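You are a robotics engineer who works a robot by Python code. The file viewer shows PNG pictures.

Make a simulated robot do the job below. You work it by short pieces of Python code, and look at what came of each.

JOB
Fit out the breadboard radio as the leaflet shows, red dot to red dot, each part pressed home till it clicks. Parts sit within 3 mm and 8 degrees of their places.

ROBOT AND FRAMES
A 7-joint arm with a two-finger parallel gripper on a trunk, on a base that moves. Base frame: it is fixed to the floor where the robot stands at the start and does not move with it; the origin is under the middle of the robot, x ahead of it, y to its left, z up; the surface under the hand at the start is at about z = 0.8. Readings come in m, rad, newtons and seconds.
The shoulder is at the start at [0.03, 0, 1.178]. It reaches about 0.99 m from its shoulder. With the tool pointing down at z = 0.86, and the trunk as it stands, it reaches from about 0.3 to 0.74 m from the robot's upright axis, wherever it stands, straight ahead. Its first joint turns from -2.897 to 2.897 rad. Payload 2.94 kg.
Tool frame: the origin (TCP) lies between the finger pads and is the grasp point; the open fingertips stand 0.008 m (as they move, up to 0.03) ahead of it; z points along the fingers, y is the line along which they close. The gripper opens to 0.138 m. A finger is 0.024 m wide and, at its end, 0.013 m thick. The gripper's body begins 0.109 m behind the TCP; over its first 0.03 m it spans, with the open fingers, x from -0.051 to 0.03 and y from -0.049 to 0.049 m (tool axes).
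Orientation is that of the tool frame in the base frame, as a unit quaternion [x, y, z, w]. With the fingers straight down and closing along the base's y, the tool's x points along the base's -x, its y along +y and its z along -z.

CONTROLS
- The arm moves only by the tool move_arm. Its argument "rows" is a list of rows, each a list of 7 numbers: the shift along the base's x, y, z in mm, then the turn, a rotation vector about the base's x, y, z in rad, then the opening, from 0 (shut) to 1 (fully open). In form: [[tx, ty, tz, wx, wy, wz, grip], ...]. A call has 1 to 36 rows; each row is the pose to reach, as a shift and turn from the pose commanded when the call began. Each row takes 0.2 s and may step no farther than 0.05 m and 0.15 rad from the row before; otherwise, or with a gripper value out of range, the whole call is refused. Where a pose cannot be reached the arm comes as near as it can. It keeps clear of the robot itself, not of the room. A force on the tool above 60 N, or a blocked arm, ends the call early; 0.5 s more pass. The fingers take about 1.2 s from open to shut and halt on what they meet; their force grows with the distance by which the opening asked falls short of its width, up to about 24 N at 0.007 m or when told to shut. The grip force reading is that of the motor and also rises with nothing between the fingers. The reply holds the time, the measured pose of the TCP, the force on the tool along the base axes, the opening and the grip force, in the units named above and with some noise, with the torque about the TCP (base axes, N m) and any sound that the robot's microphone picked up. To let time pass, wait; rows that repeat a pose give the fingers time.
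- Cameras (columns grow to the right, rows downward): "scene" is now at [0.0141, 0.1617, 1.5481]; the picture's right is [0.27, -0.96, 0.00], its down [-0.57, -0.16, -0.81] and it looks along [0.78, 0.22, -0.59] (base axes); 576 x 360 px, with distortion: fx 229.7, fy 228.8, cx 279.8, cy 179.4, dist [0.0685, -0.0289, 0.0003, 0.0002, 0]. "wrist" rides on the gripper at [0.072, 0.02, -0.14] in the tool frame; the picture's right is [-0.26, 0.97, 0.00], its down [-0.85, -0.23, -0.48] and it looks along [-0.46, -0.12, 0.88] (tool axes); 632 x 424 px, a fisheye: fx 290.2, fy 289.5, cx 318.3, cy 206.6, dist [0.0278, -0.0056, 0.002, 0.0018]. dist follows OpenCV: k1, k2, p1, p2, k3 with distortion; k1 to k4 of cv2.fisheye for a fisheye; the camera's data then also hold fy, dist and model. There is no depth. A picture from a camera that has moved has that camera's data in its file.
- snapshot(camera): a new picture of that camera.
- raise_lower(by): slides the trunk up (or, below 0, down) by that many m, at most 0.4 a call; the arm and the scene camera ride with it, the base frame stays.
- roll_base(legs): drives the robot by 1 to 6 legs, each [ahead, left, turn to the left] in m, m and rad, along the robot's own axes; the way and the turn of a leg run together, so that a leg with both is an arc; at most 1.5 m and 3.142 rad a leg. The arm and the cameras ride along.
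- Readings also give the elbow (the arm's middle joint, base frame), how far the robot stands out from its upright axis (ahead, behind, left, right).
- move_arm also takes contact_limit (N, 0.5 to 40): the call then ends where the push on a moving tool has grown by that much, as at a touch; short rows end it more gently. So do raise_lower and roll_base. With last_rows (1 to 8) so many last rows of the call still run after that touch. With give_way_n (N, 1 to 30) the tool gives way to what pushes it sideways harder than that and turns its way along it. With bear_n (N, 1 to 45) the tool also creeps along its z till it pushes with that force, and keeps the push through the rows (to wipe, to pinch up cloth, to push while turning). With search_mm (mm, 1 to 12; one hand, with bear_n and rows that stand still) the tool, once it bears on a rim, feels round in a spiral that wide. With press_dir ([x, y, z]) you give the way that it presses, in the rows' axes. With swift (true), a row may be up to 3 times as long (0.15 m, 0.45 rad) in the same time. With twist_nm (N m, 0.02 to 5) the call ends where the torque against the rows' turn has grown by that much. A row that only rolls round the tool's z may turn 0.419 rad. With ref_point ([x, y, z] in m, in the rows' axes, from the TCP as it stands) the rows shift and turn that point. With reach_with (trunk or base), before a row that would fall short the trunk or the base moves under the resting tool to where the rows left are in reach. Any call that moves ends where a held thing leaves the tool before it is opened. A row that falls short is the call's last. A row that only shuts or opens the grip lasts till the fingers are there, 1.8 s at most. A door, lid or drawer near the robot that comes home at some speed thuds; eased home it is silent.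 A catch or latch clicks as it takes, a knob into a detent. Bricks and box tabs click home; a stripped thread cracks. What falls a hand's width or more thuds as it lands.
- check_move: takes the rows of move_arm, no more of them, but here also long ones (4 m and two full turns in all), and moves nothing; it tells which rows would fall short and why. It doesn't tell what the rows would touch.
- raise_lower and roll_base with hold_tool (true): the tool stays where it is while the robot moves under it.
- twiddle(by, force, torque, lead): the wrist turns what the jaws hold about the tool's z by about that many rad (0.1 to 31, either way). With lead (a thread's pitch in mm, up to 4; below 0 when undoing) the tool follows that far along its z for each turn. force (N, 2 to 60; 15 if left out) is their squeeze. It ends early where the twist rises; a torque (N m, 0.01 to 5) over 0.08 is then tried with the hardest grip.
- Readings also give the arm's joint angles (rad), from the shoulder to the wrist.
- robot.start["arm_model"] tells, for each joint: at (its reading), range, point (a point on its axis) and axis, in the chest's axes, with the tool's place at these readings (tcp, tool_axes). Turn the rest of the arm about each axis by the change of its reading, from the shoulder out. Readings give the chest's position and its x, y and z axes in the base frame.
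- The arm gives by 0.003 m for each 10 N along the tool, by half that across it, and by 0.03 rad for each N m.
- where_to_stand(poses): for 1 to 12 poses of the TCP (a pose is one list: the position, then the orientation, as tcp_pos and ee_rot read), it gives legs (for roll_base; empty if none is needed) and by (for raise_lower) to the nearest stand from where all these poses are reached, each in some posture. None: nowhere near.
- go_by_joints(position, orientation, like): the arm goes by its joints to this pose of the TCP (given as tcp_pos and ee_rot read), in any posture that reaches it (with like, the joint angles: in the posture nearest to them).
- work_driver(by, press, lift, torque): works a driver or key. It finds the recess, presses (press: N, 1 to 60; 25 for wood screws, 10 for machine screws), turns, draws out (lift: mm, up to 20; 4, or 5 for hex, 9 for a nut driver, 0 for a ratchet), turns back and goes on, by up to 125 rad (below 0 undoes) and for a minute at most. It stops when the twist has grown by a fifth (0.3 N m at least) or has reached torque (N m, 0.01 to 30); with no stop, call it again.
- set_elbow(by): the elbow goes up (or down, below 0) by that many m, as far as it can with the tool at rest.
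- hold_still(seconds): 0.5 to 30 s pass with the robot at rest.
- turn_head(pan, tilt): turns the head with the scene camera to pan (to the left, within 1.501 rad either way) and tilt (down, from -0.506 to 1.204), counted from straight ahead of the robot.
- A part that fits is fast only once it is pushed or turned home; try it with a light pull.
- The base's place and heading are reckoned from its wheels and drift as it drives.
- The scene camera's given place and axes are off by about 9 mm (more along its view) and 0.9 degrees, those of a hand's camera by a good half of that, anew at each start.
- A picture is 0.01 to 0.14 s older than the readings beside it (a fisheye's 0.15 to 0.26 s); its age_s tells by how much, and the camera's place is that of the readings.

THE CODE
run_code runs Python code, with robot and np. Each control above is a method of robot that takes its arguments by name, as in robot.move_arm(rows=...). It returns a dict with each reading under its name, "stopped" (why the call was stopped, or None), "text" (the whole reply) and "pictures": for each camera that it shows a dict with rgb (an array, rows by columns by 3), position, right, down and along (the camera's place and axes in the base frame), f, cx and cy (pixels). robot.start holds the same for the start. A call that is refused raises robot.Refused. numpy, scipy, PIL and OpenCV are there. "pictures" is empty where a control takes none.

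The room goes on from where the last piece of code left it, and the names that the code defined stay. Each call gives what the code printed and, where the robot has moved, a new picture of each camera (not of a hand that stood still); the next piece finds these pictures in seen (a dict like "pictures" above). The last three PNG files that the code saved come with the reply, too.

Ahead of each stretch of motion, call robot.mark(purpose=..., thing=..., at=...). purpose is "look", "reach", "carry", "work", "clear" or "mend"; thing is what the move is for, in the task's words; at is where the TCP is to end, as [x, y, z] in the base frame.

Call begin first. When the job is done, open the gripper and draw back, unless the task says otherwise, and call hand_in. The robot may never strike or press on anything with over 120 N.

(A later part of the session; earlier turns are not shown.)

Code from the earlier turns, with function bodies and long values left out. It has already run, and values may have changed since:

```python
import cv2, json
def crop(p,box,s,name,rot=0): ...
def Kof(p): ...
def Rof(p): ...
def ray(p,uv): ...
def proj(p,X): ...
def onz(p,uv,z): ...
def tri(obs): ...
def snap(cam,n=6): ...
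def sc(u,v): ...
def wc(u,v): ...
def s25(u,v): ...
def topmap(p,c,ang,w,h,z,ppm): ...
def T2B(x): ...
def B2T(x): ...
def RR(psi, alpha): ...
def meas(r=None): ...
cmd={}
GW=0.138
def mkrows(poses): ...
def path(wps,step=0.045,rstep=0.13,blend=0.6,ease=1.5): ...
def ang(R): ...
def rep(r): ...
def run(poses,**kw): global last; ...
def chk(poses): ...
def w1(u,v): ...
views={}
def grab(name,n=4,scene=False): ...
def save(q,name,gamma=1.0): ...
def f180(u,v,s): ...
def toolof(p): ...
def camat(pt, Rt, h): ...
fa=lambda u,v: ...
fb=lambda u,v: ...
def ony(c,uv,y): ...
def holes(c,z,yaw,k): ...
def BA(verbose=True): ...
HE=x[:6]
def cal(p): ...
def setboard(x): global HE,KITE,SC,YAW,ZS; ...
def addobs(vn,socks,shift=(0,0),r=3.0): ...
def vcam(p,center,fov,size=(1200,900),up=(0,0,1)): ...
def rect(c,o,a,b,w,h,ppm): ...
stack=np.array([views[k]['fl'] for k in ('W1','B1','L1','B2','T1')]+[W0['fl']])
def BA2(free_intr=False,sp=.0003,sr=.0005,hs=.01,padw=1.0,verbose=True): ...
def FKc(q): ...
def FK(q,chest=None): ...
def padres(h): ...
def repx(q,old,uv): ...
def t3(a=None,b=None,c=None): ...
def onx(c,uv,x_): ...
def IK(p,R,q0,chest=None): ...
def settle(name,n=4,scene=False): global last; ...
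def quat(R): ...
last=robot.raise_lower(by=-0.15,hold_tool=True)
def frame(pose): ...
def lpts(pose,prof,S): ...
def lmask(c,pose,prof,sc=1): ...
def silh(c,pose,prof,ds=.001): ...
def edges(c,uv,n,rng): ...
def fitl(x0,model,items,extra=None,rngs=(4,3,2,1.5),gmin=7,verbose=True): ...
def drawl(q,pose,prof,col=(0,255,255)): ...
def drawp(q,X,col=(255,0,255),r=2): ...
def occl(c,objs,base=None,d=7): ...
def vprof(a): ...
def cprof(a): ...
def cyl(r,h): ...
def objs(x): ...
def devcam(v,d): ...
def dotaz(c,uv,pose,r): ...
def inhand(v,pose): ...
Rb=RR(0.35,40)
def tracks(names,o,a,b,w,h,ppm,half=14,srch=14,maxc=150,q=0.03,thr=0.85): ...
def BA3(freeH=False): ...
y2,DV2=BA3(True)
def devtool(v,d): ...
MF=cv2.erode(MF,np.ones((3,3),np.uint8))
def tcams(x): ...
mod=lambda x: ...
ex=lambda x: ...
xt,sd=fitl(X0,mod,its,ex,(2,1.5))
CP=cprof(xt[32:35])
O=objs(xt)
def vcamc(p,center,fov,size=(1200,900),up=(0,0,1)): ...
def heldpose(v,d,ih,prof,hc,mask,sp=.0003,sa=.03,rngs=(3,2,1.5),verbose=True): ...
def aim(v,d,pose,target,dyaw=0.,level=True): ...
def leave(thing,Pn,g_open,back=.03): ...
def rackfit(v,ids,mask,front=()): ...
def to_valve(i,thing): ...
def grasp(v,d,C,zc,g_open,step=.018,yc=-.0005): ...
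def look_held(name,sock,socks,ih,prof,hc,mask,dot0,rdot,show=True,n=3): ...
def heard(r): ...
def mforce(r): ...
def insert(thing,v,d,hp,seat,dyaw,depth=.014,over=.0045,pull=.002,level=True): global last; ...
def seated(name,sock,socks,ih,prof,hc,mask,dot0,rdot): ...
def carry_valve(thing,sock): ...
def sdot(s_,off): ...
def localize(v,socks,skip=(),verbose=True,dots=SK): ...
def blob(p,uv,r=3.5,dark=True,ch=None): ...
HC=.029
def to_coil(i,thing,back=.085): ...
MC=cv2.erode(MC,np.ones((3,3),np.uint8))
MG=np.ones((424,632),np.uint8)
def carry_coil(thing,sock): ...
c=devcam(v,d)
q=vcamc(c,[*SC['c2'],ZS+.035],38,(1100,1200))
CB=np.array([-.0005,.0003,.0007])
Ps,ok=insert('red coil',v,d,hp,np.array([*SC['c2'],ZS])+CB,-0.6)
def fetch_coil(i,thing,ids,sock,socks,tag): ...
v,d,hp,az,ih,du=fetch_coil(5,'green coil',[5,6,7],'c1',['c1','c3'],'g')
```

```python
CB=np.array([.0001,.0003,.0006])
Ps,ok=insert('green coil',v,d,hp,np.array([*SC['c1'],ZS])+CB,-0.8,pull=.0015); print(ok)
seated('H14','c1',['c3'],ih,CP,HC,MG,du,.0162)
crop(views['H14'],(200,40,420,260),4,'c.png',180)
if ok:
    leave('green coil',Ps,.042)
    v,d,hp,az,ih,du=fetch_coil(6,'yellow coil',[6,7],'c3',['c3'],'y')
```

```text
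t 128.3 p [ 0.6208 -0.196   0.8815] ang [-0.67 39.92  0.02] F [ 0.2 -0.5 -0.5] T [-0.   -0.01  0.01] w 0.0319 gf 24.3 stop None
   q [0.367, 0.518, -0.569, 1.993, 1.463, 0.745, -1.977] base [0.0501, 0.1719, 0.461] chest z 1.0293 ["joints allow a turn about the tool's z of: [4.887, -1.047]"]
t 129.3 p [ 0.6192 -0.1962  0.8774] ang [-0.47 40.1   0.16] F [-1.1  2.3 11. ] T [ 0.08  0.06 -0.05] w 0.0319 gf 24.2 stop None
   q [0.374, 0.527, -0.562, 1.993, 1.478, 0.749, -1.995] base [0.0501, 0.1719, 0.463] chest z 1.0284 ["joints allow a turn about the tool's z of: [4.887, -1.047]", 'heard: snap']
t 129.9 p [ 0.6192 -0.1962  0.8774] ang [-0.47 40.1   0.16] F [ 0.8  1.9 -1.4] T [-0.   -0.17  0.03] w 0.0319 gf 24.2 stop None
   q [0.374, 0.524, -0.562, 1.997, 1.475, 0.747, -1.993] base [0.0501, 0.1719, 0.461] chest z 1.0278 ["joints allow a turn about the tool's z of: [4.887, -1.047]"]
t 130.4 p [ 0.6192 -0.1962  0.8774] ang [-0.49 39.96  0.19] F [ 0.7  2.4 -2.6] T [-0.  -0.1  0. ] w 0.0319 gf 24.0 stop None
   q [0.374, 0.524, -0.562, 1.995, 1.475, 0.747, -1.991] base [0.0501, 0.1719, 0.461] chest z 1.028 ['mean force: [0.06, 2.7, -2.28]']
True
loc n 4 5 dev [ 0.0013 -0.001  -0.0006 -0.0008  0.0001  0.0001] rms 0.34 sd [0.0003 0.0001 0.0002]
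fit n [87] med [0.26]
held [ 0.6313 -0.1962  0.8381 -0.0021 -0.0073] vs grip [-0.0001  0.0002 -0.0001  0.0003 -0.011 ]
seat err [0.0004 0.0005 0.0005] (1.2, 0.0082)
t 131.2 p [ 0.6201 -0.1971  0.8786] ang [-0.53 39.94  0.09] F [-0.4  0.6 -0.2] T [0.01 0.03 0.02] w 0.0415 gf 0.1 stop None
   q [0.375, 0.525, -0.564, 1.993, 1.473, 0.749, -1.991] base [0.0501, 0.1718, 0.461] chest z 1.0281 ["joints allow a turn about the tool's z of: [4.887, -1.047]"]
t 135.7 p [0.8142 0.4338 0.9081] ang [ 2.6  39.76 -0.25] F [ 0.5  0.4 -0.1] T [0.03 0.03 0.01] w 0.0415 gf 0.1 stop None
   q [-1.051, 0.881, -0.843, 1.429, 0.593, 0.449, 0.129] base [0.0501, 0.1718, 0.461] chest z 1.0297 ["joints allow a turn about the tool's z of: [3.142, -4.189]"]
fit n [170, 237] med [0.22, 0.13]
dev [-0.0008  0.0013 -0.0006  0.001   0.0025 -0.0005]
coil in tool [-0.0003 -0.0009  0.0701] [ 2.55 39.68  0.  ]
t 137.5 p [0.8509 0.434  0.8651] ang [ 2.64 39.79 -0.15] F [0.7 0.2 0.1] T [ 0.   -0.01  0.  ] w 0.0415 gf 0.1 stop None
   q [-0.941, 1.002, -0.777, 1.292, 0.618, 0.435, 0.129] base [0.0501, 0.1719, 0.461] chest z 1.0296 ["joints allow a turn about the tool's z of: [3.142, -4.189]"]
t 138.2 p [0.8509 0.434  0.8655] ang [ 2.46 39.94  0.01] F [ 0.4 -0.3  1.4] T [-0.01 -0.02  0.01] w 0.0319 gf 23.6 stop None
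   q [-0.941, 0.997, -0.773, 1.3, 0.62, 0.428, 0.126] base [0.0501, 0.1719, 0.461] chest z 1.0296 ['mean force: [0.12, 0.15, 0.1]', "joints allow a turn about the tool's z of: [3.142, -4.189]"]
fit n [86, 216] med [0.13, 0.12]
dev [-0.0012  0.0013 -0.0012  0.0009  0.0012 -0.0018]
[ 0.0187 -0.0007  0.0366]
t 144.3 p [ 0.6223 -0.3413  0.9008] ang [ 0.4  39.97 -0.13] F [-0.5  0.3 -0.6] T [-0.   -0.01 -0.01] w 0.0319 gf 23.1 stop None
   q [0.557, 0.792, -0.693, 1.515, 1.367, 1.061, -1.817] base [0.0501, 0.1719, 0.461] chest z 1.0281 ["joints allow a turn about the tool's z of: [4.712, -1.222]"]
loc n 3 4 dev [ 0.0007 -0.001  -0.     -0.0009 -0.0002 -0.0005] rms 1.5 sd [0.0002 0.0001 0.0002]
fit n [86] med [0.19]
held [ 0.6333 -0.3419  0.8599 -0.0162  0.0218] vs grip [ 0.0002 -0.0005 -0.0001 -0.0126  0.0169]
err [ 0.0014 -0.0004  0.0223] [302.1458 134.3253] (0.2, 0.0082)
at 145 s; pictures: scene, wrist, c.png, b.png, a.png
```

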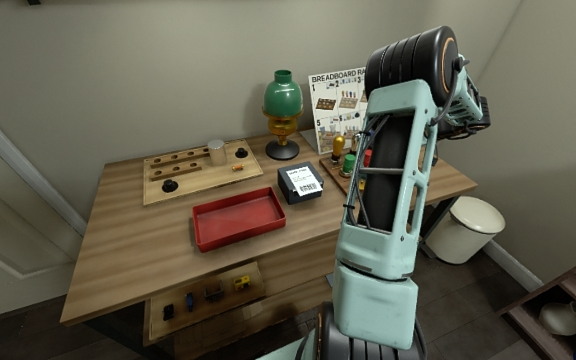

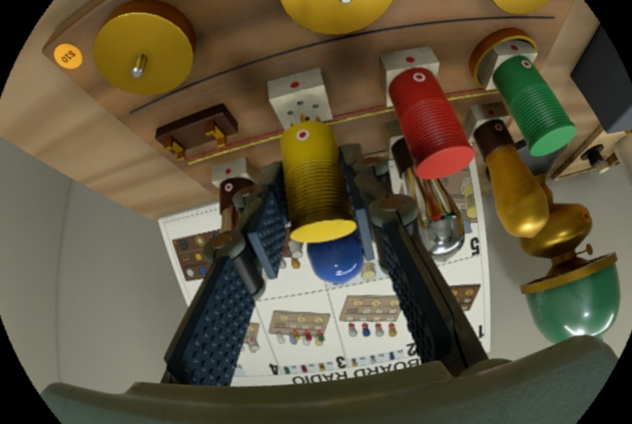

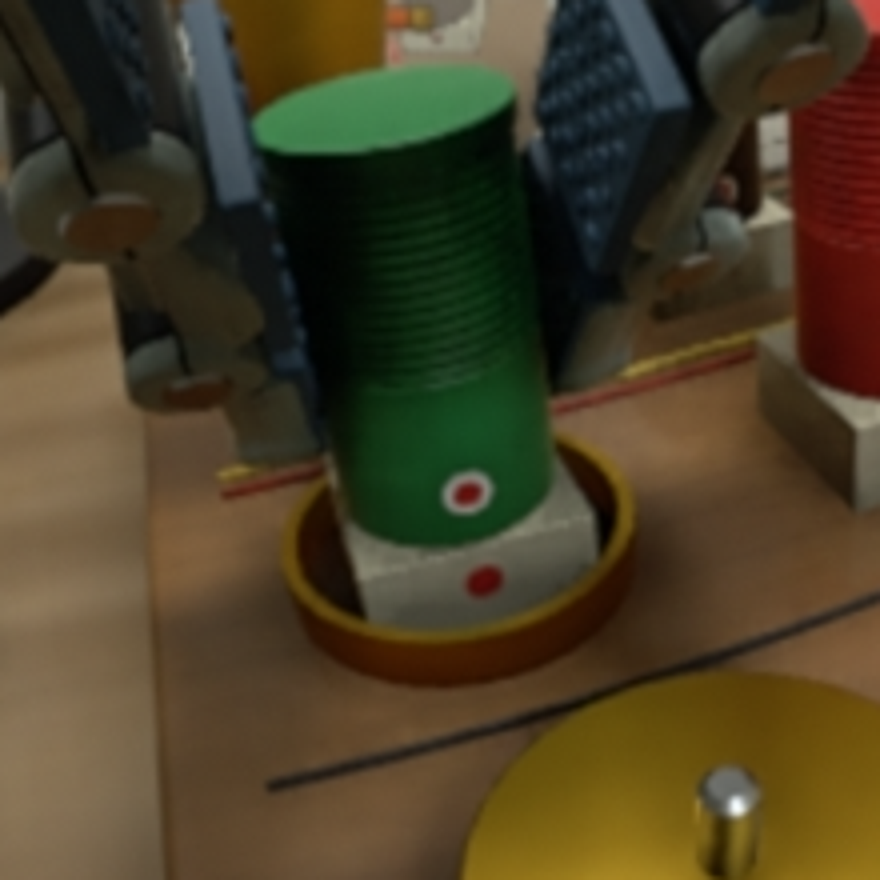

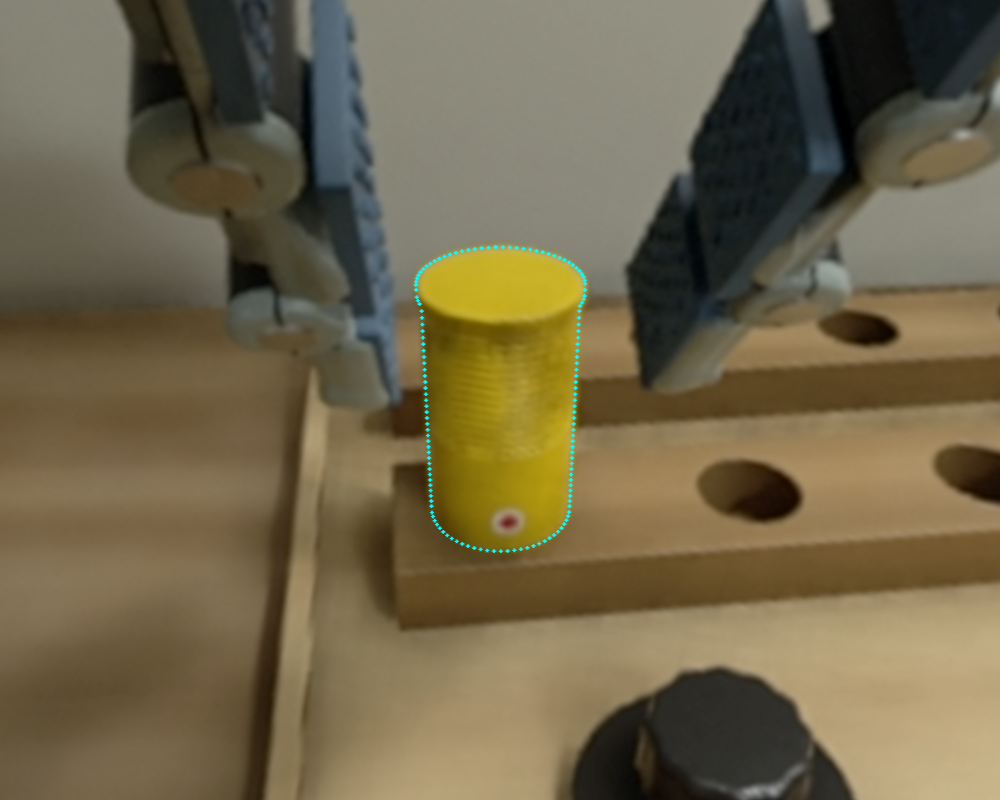

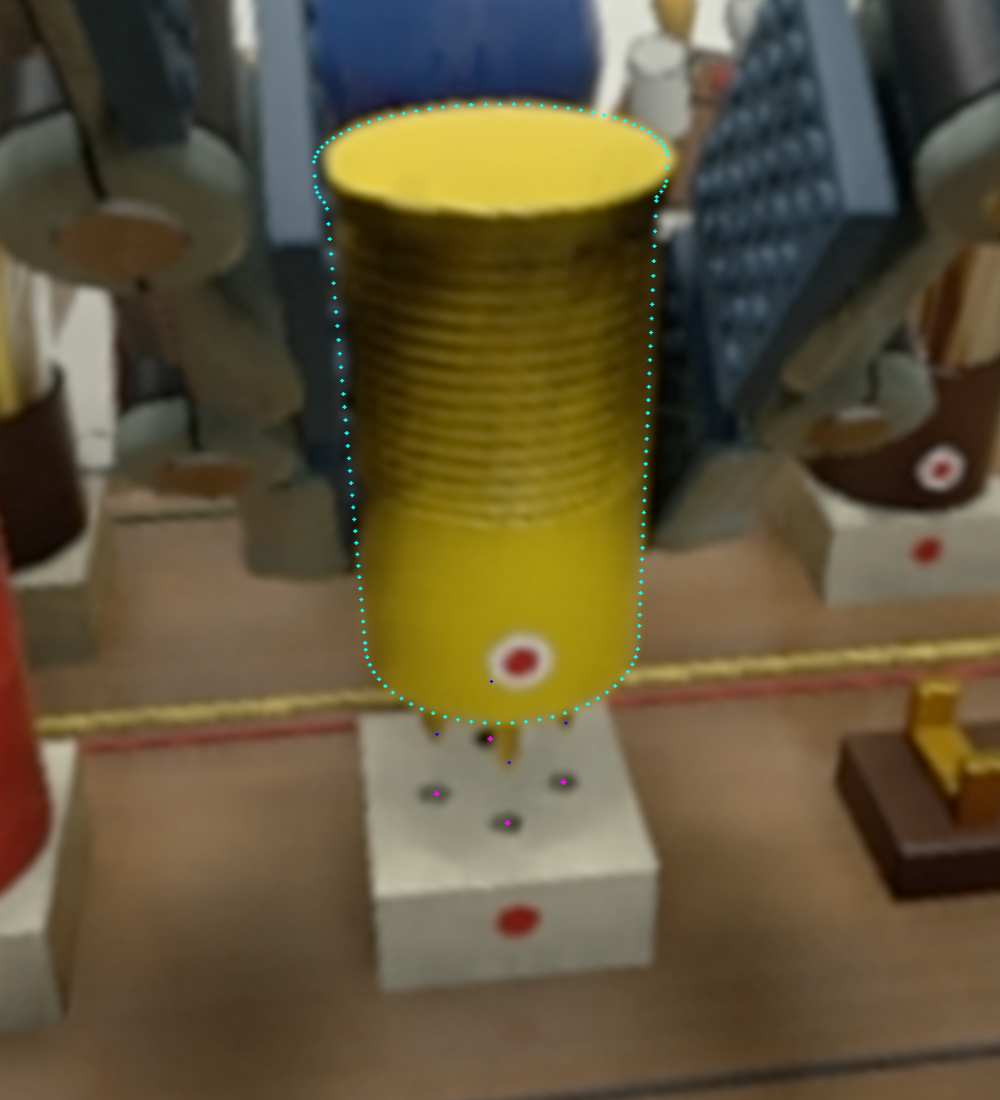

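```python
hp=np.array([.6331,-.3415,.8599,-.004,.002])
Ps,ok=insert('yellow coil',v,d,hp,np.array([*SC['c3'],ZS])+[.0001,.0002,.0006],-0.4,pull=.0018); print(ok)
seated('H15','c3',[],ih,CP,HC,MG,du,.0162)
# measure the rest of the board from pictures already taken
DV={k:DV2[k] for k in ('B1','B2','L1','H1')}
for k,ss in (('H7',['v2','v4','c2','c3']),('H10',['c3']),('H11',['c3']),('H12',['c1','c3']),('H13',['c1','c3']),('Hg',['c1','c3']),('H14',['c3']),('Hy',['c3']),('H15',[])): DV[k]=localize(views[k],ss,skip=[('c1',0),('c3',0)] if k in('Hg','Hy') else ())
CV={k:devcam(views[k],DV[k]) for k in DV}
def montage(qs,name,cols=3,gamma=.7):
    ims=[q['rgb'] for q in qs]
    while len(ims)%cols: ims.append(ims[0]*0)
    save(np.vstack([np.hstack(ims[i:i+cols]) for i in range(0,len(ims),cols)]),name,gamma)
def zoom(c,X,wid,size=(500,450),up=(1,0,1)): return vcamc(c,X,np.degrees(2*np.arctan(wid/2/np.linalg.norm(np.array(X)-c['position']))),size,up)
HK=['B1','B2','H1','H10','Hy','H15']
qh=[zoom(CV[k],[.632,-.415,.832],.075) for k in HK]; montage(qh,'a.png')
RK=['B1','B2','H12','H13','Hg','H14']
qr=[zoom(CV[k],[*SC['c1'],.828],.075) for k in RK]; montage(qr,'b.png')
```

```text
t 146.4 p [ 0.6212 -0.3415  0.8802] ang [ 0.04 40.07 -0.15] F [ 0.4  0.3 -0.5] T [ 0.   -0.01  0.  ] w 0.0319 gf 23.9 stop None
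   q [0.567, 0.815, -0.672, 1.534, 1.398, 1.035, -1.854] base [0.0501, 0.1719, 0.461] chest z 1.0281 ["joints allow a turn about the tool's z of: [4.712, -1.222]"]
t 147.4 p [ 0.6206 -0.3406  0.8785] ang [-0.08 40.19 -0.13] F [0.2 1.1 7.2] T [ 0.02 -0.07 -0.03] w 0.0319 gf 24.2 stop None
   q [0.557, 0.827, -0.689, 1.532, 1.415, 1.045, -1.861] base [0.0501, 0.1719, 0.461] chest z 1.0279 ["joints allow a turn about the tool's z of: [4.887, -1.222]", 'heard: snap']
t 148.0 p [ 0.6207 -0.3406  0.8786] ang [ 0.03 39.83 -0.09] F [ 0.2 -0.5 -2.1] T [-0.1  -0.13 -0.04] w 0.0319 gf 24.1 stop None
   q [0.557, 0.824, -0.691, 1.534, 1.408, 1.044, -1.857] base [0.0502, 0.1718, 0.461] chest z 1.0287 ["joints allow a turn about the tool's z of: [4.712, -1.222]"]
t 148.5 p [ 0.6207 -0.3406  0.8786] ang [-0.07 39.83 -0.05] F [-0.5  0.  -2.5] T [-0.06 -0.08  0.  ] w 0.0319 gf 23.9 stop None
   q [0.555, 0.824, -0.691, 1.534, 1.407, 1.044, -1.855] base [0.0501, 0.1719, 0.461] chest z 1.0288 ['mean force: [-0.08, -0.37, -2.27]']
True
loc n 0 4 dev [ 0.0004 -0.001  -0.0002 -0.0006  0.0001 -0.0006] rms 0.32 sd [0.0002 0.0001 0.0002]
fit n [80] med [0.27]
held [ 0.6323 -0.3418  0.8383 -0.0132  0.0231] vs grip [ 0.0002 -0.0005 -0.0001 -0.0134  0.0192]
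seat err [ 0.0004 -0.0002  0.0008] (-0.3, 0.0083)
loc n 16 5 dev [ 0.0005 -0.0015  0.0007 -0.0003  0.0006  0.0001] rms 0.43 sd [0.0001 0.0001 0.0001]
loc n 2 4 dev [-0.0001 -0.0002  0.0006 -0.0006  0.0006  0.0003] rms 0.36 sd [0.0002 0.0002 0.0002]
loc n 3 5 dev [-0.0007  0.0001 -0.0006 -0.0013  0.0016 -0.0002] rms 0.54 sd [0.0002 0.0002 0.0002]
loc n 8 6 dev [-0.0001  0.0001  0.0002 -0.0003  0.0009 -0.0014] rms 0.51 sd [0.0001 0.0001 0.0001]
loc n 8 6 dev [ 0.0009 -0.0012  0.0007 -0.0013 -0.0006 -0.0006] rms 0.95 sd [0.0001 0.0001 0.    ]
loc n 6 6 dev [ 0.0009 -0.0007 -0.0004 -0.0017  0.0004 -0.0002] rms 1.47 sd [0.0003 0.0001 0.0002]
loc n 4 5 dev [ 0.0013 -0.001  -0.0006 -0.0008  0.0001  0.0001] rms 0.34 sd [0.0003 0.0001 0.0002]
loc n 3 4 dev [ 0.0007 -0.001  -0.     -0.0009 -0.0002 -0.0005] rms 1.5 sd [0.0002 0.0001 0.0002]
loc n 0 4 dev [ 0.0004 -0.001  -0.0002 -0.0006  0.0001 -0.0006] rms 0.32 sd [0.0002 0.0001 0.0002]
at 149 s; pictures: scene, wrist, a.png, b.png
```

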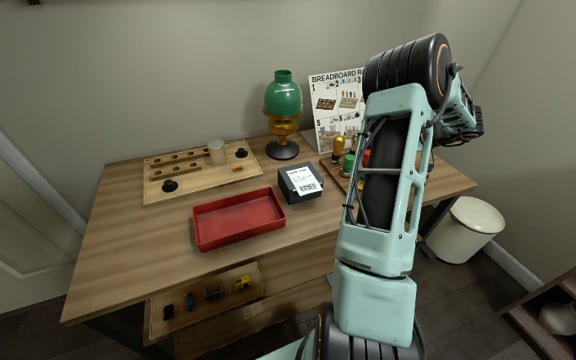

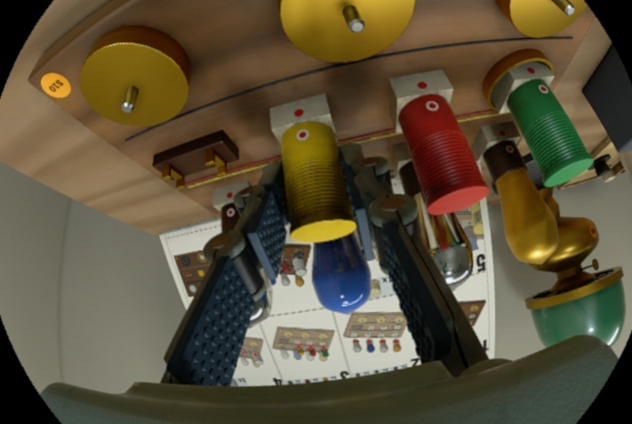

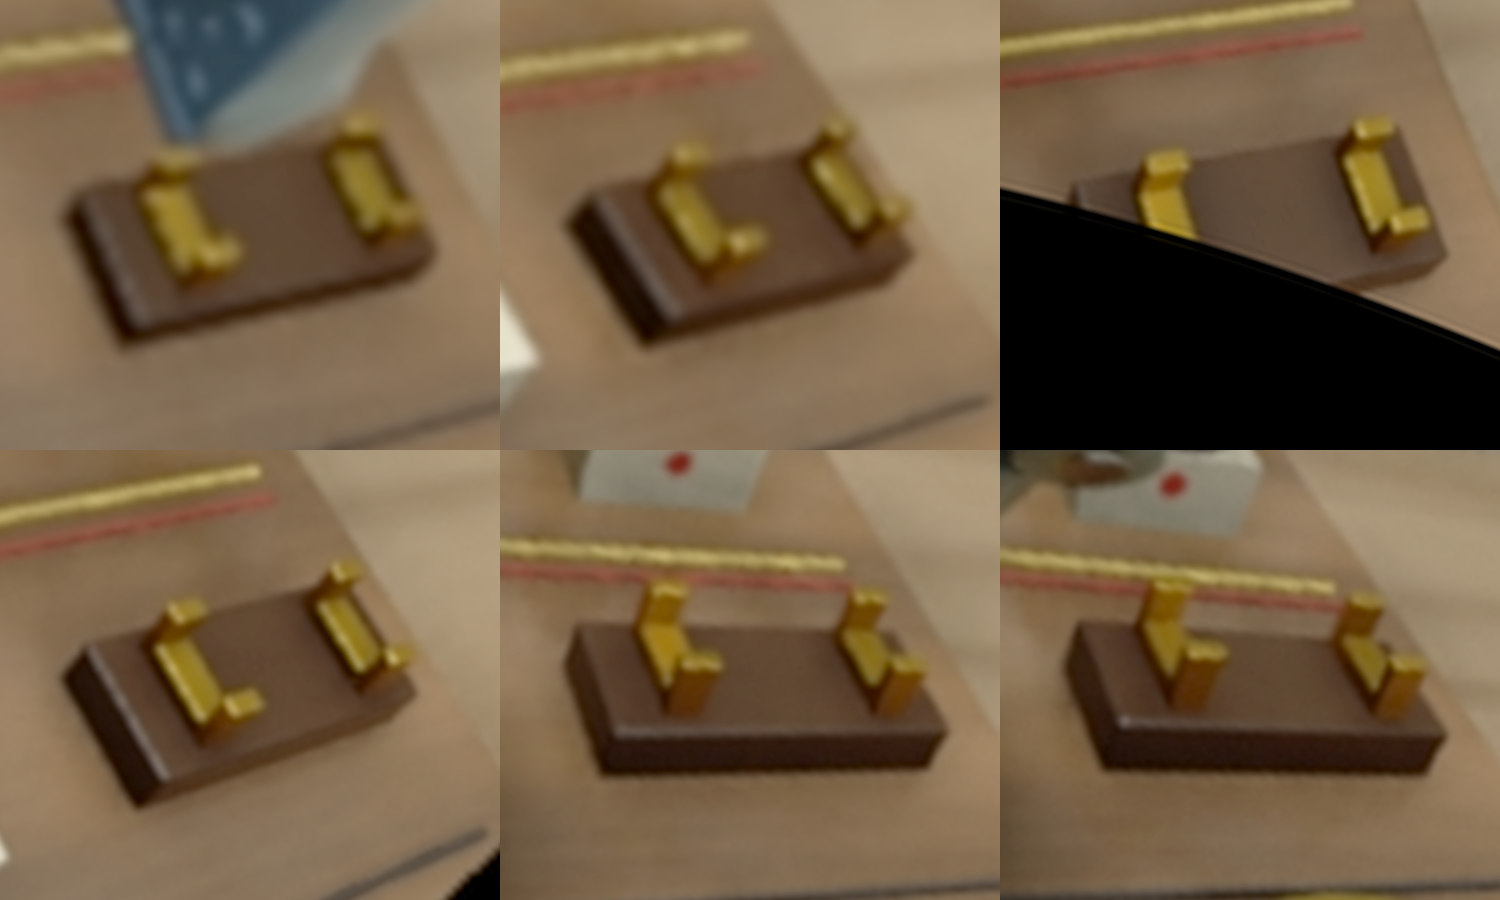

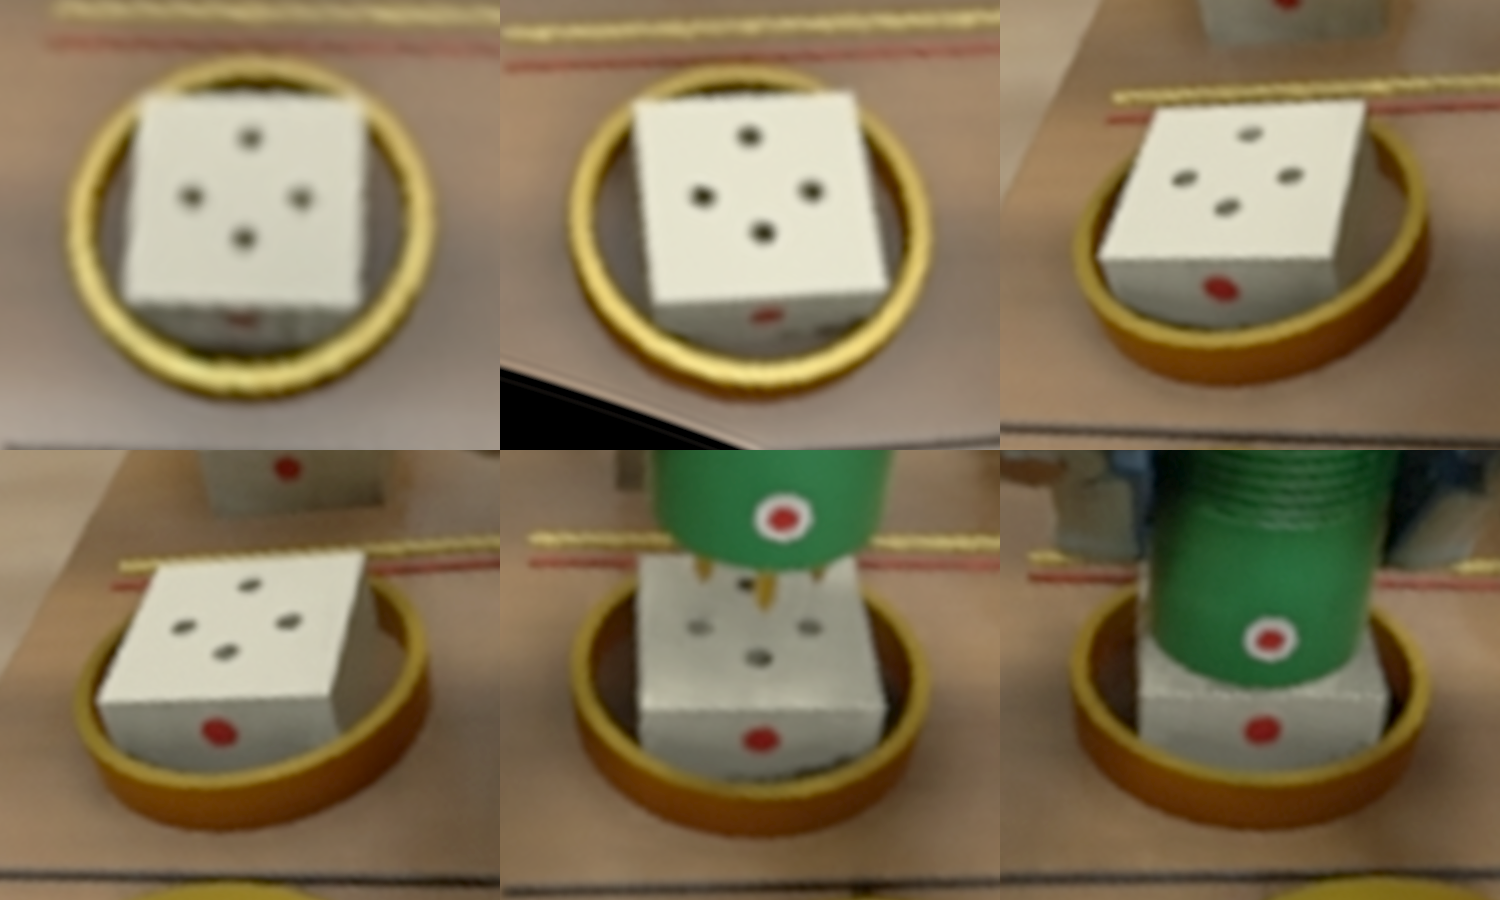

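```python
xr,sd=fitl([*SC['c1'],.820,.027,.010],lambda x:[(CV[k],[*x[:3],0,0],cyl(*x[3:5])) for k in RK],[lambda uv,X:X[:,0]<SC['c1'][0]+.012]*6,None,(3,2,1.5)); print('ring',xr,sd,SC['c1'])
def mt(qs,pts,cols=3,size=(500,450)):
    return tri([(qs[int(v//size[1])*cols+int(u//size[0])],(u%size[0],v%size[1])) for u,v in pts])
CL={}
for n_,pts in dict(LN=[(217,252),(745,240),(243,703),(700,662),(1206,652)],LF=[(175,162),(688,154),(1167,161),(186,610),(668,588),(1171,583)],RN=[(403,213),(895,208),(1409,221),(397,657),(907,666),(1407,662)],RF=[(361,126),(838,129),(1374,128),(347,571),(869,596),(1366,599)],
    baseNL=[(165,776),(615,732),(1121,723)],baseNR=[(1448,254),(416,692),(948,731),(1447,735)],baseFL=[(89,644),(581,625),(1082,621)]).items():
    CL[n_],e_=mt(qh,pts); print(n_,CL[n_],np.abs(e_).max())
HCN=np.mean([CL[k] for k in ('LN','LF','RN','RF')],0); print(HCN)
def dprof(a): return [(0,0),(a[0],0),(a[0],a[1]),(0,a[1])]
DS={}
for n_,e0,ks in (('L',-.207,['B1','Hg','H14','H13']),('M',-.307,['B1','B2','H12','H13','Hg','H14','H15']),('R',-.407,['B1','B2','H12','H13','Hy','H15'])):
    X=onz(CV['B1'],f180(*{'L':(647,768),'M':(867,705),'R':(1046,637)}[n_],2.2),.834); print(X)
    mm=np.ones((424,632),np.uint8); mm[stack.max((0,3))<12]=0; mm[:3]=0; mm=cv2.erode(mm,np.ones((7,7),np.uint8))
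    DS[n_],sd=fitl([*X[:2],.820,.028,.014],lambda x:[(CV[k],[*x[:3],0,0],cyl(*x[3:5])) for k in ks],[mm]*len(ks),None,(6,4,3,2,1.5)); print(n_,DS[n_],sd)
SKs=[('L','B1'),('L','Hg'),('L','H14'),('L','H13'),('M','B1'),('M','B2'),('M','H13'),('M','H15'),('R','B1'),('R','B2'),('R','H13'),('R','H15')]
qs=[zoom(CV[k],[*DS[n_][:2],.841],.03,(360,330)) for n_,k in SKs]; montage(qs,'a.png',4)
for k,ids in (('T7',[4,5,6,7]),('G5',[5,6,7]),('Tg',[5,6,7]),('Ty',[6,7])): CV[k]=devcam(views[k],rackfit(views[k],ids,MG))
for i,k in enumerate(('T2','T1b','W1','T3','G1')): CV[k]=devcam(views[k],xt[35+6*i:41+6*i])
for k in ('T5','T6'): CV[k]=devcam(views[k],rackfit(views[k],[4,5,6,7],MF))
QK=['T1b','T2','T7','G5','Tg','B2']
qres=[zoom(CV[k],[.799,.161,.82],.065) for k in QK]; montage(qres,'b.png')
```

```text
fit n [80, 92, 109, 106, 103, 105] med [0.45, 0.16, 0.13, 0.14, 0.14, 0.15]
ring [ 0.6311 -0.1966  0.8215  0.0264  0.0052] [0.0001 0.     0.0001 0.0001 0.0002] [ 0.6309 -0.1966]
LN [ 0.6246 -0.4017  0.8411] 2.2
LF [ 0.6404 -0.4014  0.8413] 2.9
RN [ 0.6247 -0.4351  0.8413] 2.9
RF [ 0.6404 -0.4352  0.8415] 4.4
baseNL [ 0.6213 -0.3913  0.8309] 2.5
baseNR [ 0.6217 -0.4465  0.8305] 1.4
baseFL [ 0.6438 -0.3916  0.831 ] 1.5
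[ 0.6325 -0.4184  0.8413]
[ 0.5574 -0.2072  0.834 ]
fit n [170, 97, 127, 74] med [0.13, 0.35, 0.29, 0.27]
L [ 0.5573 -0.207   0.8334  0.0264  0.0022] [0.0001 0.     0.0006 0.     0.0006]
[ 0.5578 -0.3067  0.834 ]
fit n [174, 159, 121, 151, 184, 191, 98] med [0.13, 0.13, 0.13, 0.26, 0.24, 0.15, 0.28]
M [ 0.5579 -0.3069  0.8214  0.0264  0.0142] [0.     0.     0.0001 0.     0.0001]
[ 0.5582 -0.4063  0.834 ]
fit n [188, 187, 181, 187, 161, 188] med [0.13, 0.13, 0.15, 0.23, 0.24, 0.27]
R [ 0.5585 -0.4066  0.8219  0.0265  0.0138] [0.     0.0001 0.0001 0.     0.0001]
fit n [154, 150, 221, 160] med [0.54, 0.27, 0.24, 0.12]
dev [-0.001   0.0006 -0.0002  0.0007  0.0003  0.0005]
fit n [122, 155, 145] med [0.37, 0.16, 0.12]
dev [-0.      0.0007 -0.0013  0.002   0.0005 -0.0012]
fit n [151, 147, 228] med [0.47, 0.13, 0.13]
dev [-0.0006  0.0007 -0.0004  0.0026  0.0024  0.0002]
fit n [145, 242] med [0.13, 0.13]
dev [-0.0008  0.0013 -0.0007  0.001   0.0021 -0.0003]
fit n [211, 178, 120, 206] med [0.24, 0.4, 0.24, 0.13]
dev [-0.001   0.0008 -0.0002  0.0023  0.0033  0.0012]
fit n [213, 197, 167, 208] med [0.26, 0.36, 0.3, 0.12]
dev [-0.001   0.0002 -0.001   0.0013  0.0038 -0.0015]
at 149 s; pictures: a.png, b.png
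```

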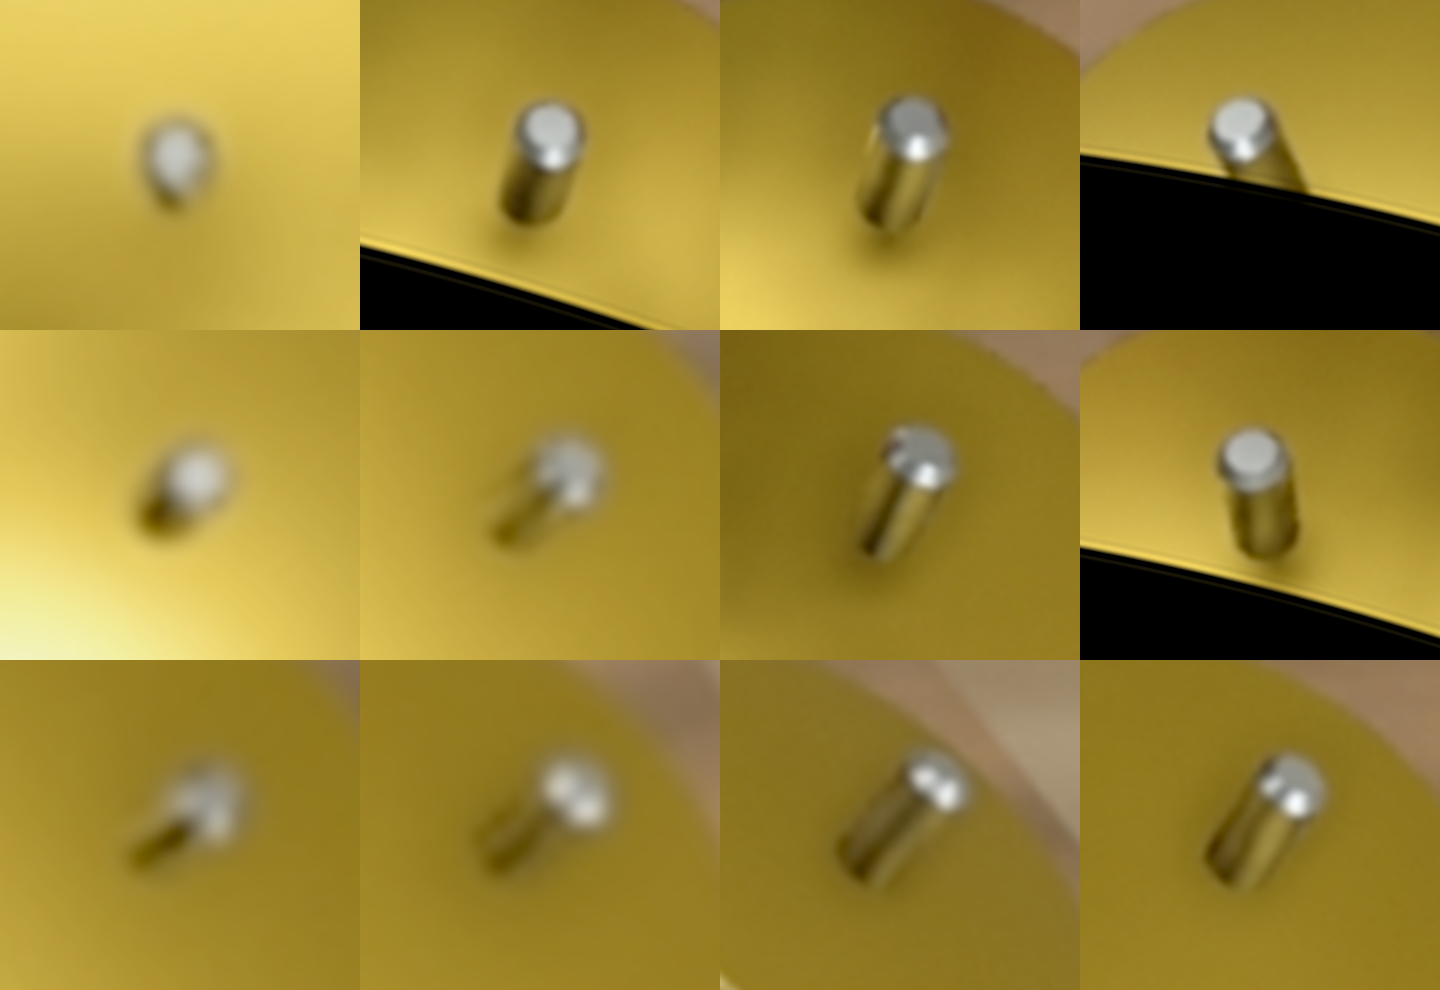

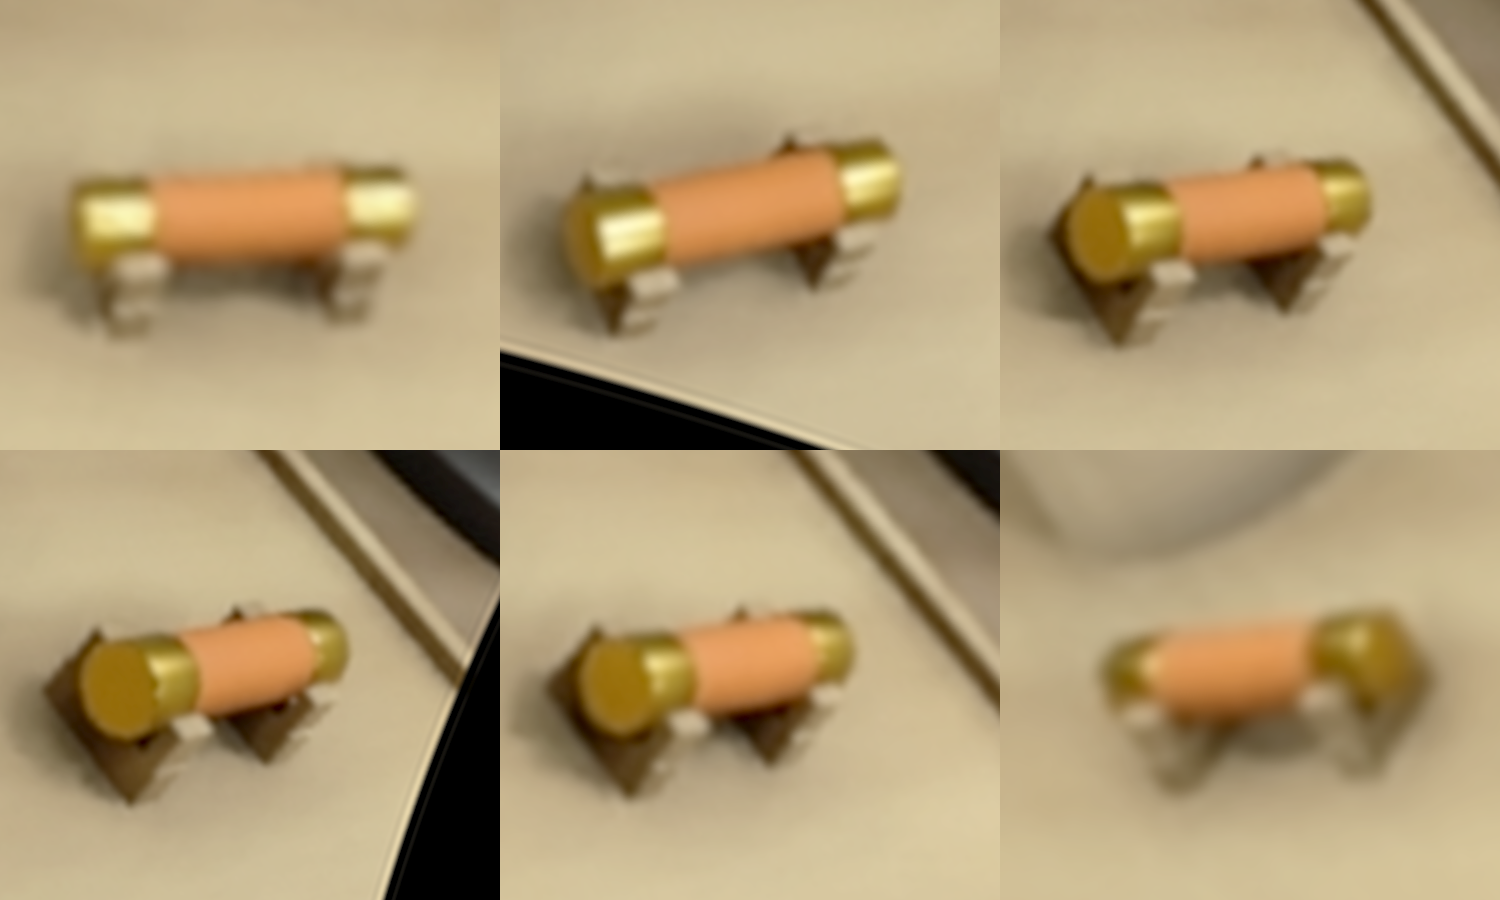

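```python
ZB=.8215
for k in DS: DS[k][2:]=[ZB,.0264,.0142]
leave('yellow coil',Ps,.042)
HCAN=.06; Cg=np.array(O[7][0][:3])+[0,0,HCAN]; Rc=RR(0,40)
robot.mark(purpose='reach',thing='can',at=T2B(Cg-Rc[:,2]*.013).tolist()); R=cmd['R']; p=cmd['p']; g=cmd['g']
run(path([(p-R[:,2]*.11,R,g),([.66,-.06,.99],Rc,.07/GW),([.73,.15,.985],Rc,.07/GW),(Cg-Rc[:,2]*.11,Rc,.07/GW),(Cg-Rc[:,2]*.075,Rc,.07/GW)],blend=2))
def fmask(w,pad=4):
    """mask of the fingers at opening w"""
    c=camat(np.zeros(3),np.eye(3),HE); tip=np.interp(w,[0,.03,.05,.07,.138],[.030,.030,.029,.027,.008]); m=np.zeros((424,632),np.uint8)
    for s_ in (1,-1):
        for (y0,y1,z0,z1,xx) in ((0,.013,tip-.03,tip,.012),(0,.022,tip-.052,tip-.028,.012),(0,.012,tip-.078,tip-.04,.012),(.002,.028,tip-.10,tip-.07,.014)):
            P=[[a,s_*(w/2+b)-.0005,z] for a in (-xx,xx) for b in (y0,y1) for z in (z0,z1)]
            cv2.fillConvexPoly(m,cv2.convexHull(np.round(proj(c,P)).astype(np.int32)),1)
    m[290:]=1; m[stack.max((0,3))<12]=1; m[:1]=1
    return 1-cv2.dilate(m,np.ones((2*pad+1,)*2,np.uint8))
v=settle('Tc',3); d=rackfit(v,[7],fmask(last['gripper_width'])); pt,Rt=devtool(v,d); b=Rt.T@(Cg-pt); print('can in tool',b,ang(Rt)); CV['Tc']=devcam(v,d)
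qa=vcamc(CV['Tc'],Cg-[0,0,.02],60,(1200,900)); drawl(qa,*O[7]); save(qa,'a.png',.8)
```

```text
t 149.4 p [ 0.621  -0.3406  0.8781] ang [-0.07 39.83 -0.05] F [ 0.  -0.1 -0.9] T [ 0.05 -0.    0.  ] w 0.0415 gf 0.0 stop None
   q [0.557, 0.826, -0.689, 1.532, 1.408, 1.044, -1.854] base [0.0501, 0.1719, 0.461] chest z 1.0289 ["joints allow a turn about the tool's z of: [4.712, -1.222]"]
t 153.7 p [0.826  0.2188 0.922 ] ang [ 0.08 39.99 -0.02] F [-0.6 -0.1 -0.4] T [-0.01  0.    0.02] w 0.0695 gf 0.2 stop None
   q [-0.656, 0.632, -0.66, 1.698, 0.826, 0.298, -0.487] base [0.0501, 0.1718, 0.461] chest z 1.0291 ["joints allow a turn about the tool's z of: [3.84, -4.189]"]
fit n [12] med [0.59]
dev [ 0.0001 -0.001  -0.     -0.0003 -0.     -0.0002]
can in tool [ 0.0003 -0.0006  0.075 ] [ 0.02 40.07  0.07]
at 154 s; pictures: scene, wrist, a.png
```

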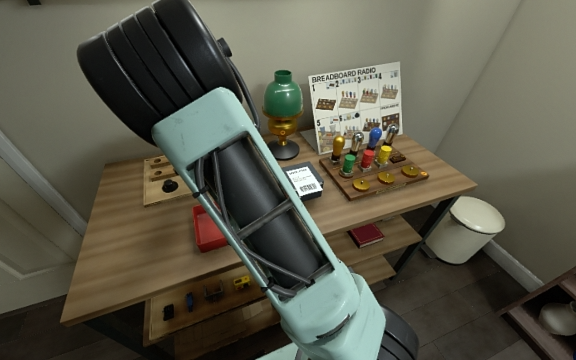

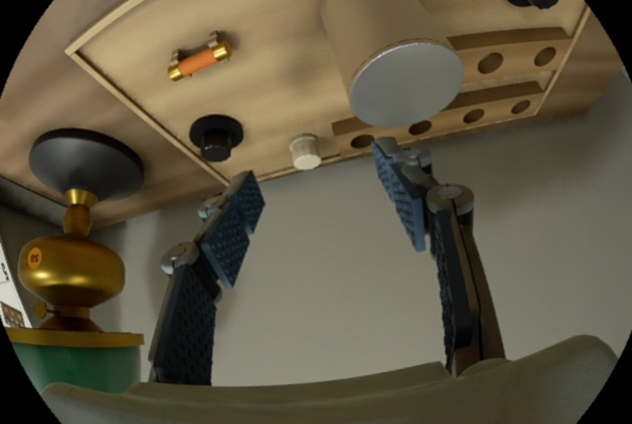

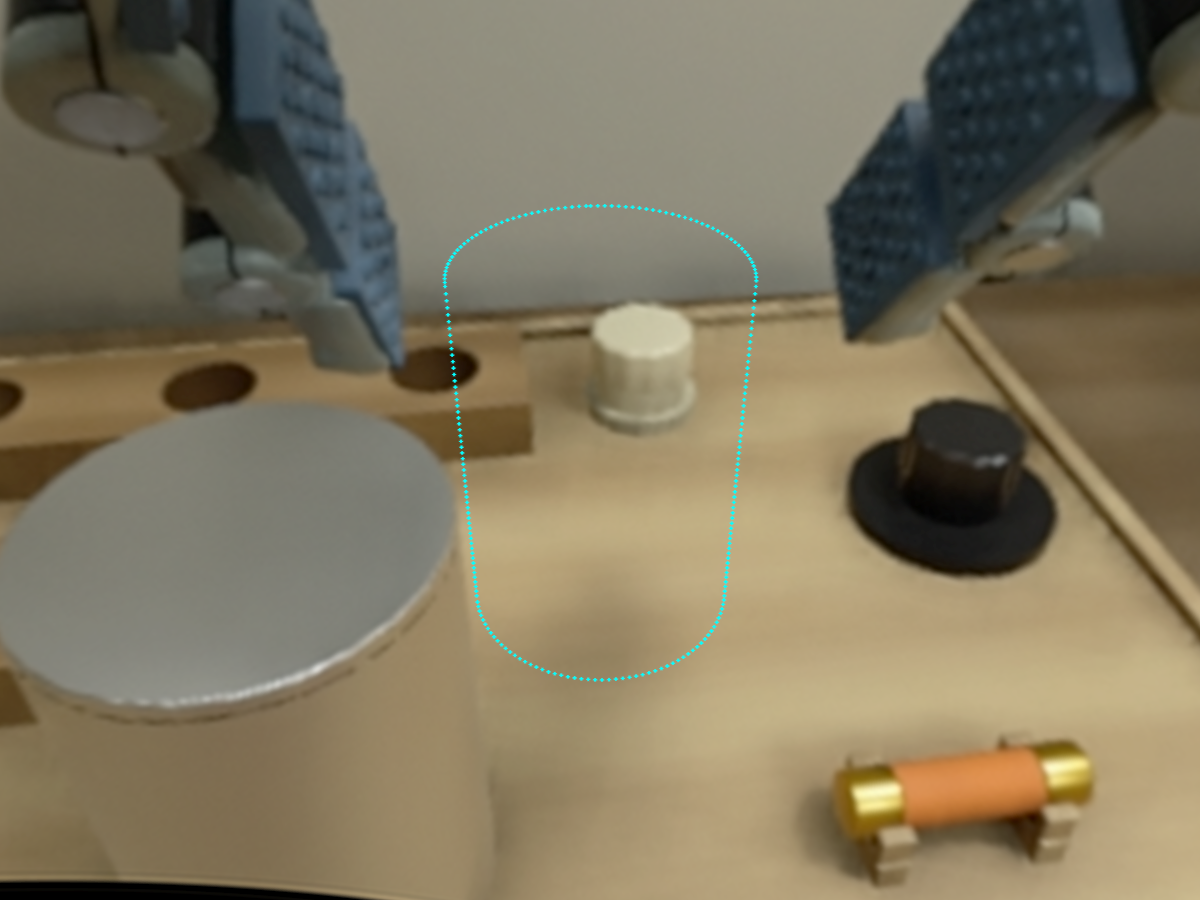

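```python
def kprof(a): return [(0,0),(a[0],0),(a[0],a[1]),(a[2],a[3]),(a[4],a[5]),(0,a[5])]
kb0=np.array([.025,.003,.014,.006,.013,.024]); kc0=np.array([.016,.003,.0135,.0045,.013,.022])
full=np.ones((424,632),np.uint8); full[stack.max((0,3))<12]=0; full[:2]=0; full=cv2.erode(full,np.ones((7,7),np.uint8))
K2=['T1b','T2','T3','T7','G5','W1']; K1=['T1b','T7','Tg','Ty','W1']
xk,sd=fitl(np.r_[.888,.128,.787,.400,.8075,kb0],lambda x:[(CV[k],[x[0],x[1],x[4],0,0],kprof(x[5:])) for k in K2]+[(CV[k],[x[2],x[3],x[4],0,0],kprof(x[5:])) for k in K1],
   [occl(CV[k],[O[7]],full) for k in K2]+[full]*5,lambda x:(x[5:]-kb0)/.002,(8,5,3,2,1.5)); print(xk,sd)
KP=kprof(xk[5:]); O=O[:8]+[([xk[0],xk[1],xk[4],0,0],KP),([xk[2],xk[3],xk[4],0,0],KP)]
d=rackfit(v,[8],fmask(.07)); CV['Tc']=c=devcam(v,d)
X=onz(c,(406,84),.8885); print(X)
can_old=O[7]
xc,sd=fitl([*X[:2],.8052,0,0],lambda x:[(c,x,O[7][1])],[fmask(.07)],lambda x:(x[2:]-[.8052,0,0])/[.001,.02,.02],(8,5,3,2,1.5)); print('can',xc,sd,xc[:2]-can_old[0][:2])
qa=vcamc(c,[.85,.21,.83],80,(1400,1000)); drawl(qa,xc,O[7][1]); drawl(qa,*O[8]); save(qa,'a.png',.8)
print(last['text'])
s_=snap('scene',2); crop(s_,(60,90,480,300),3.4,'b.png')
```

```text
fit n [192, 187, 165, 196, 164, 189, 186, 94, 114, 176, 183] med [0.13, 0.24, 0.12, 0.13, 0.24, 0.37, 0.13, 0.18, 0.31, 0.24, 0.25]
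[0.8917 0.1276 0.7895 0.4008 0.8055 0.0257 0.0047 0.015  0.0061 0.0135 0.0247] [0.0001 0.0001 0.0001 0.     0.0001 0.     0.0001 0.0005 0.002  0.0001 0.0001]
fit n [194] med [0.12]
dev [-0.0001 -0.0002 -0.0008  0.0001  0.0007 -0.0001]
[0.8006 0.2747 0.8885]
fit n [175] med [0.21]
can [ 0.8058  0.2758  0.8058 -0.0142  0.0006] [0.0006 0.0001 0.0001 0.0083 0.0019] [-0.0691  0.057 ]
time_s: 154.5
tcp_pos: [0.6456, 0.5586, 0.9222]
ee_rot: [-0.213, 0.915, 0.078, 0.335]
contact_force: [-0.1, 0.5, -0.5]
mean force: [0.24, 0.08, 0.17]
torque: [-0.01, 0.04, 0.02]
gripper_width: 0.0695
gripper_force: 0.0
joint angles: [-0.653, 0.628, -0.656, 1.7, 0.829, 0.295, -0.492]
elbow: [0.2009, 0.3839, 1.3062]
trunk travel left (down, up): [-0.249, 0.205]
robot x, y, heading: [0.0501, 0.1719, 0.461]
stands out: [0.735, 0.283, 0.283, 0.283]
chest position: [0.0518, 0.168, 1.0291]
chest axes: [[0.8969, 0.4422, 0.0], [-0.4422, 0.8969, 0.0], [0.0, 0.0, 1.0]]
head pan, tilt: [-0.349, 0.749]
at 154 s; pictures: a.png, b.png
```

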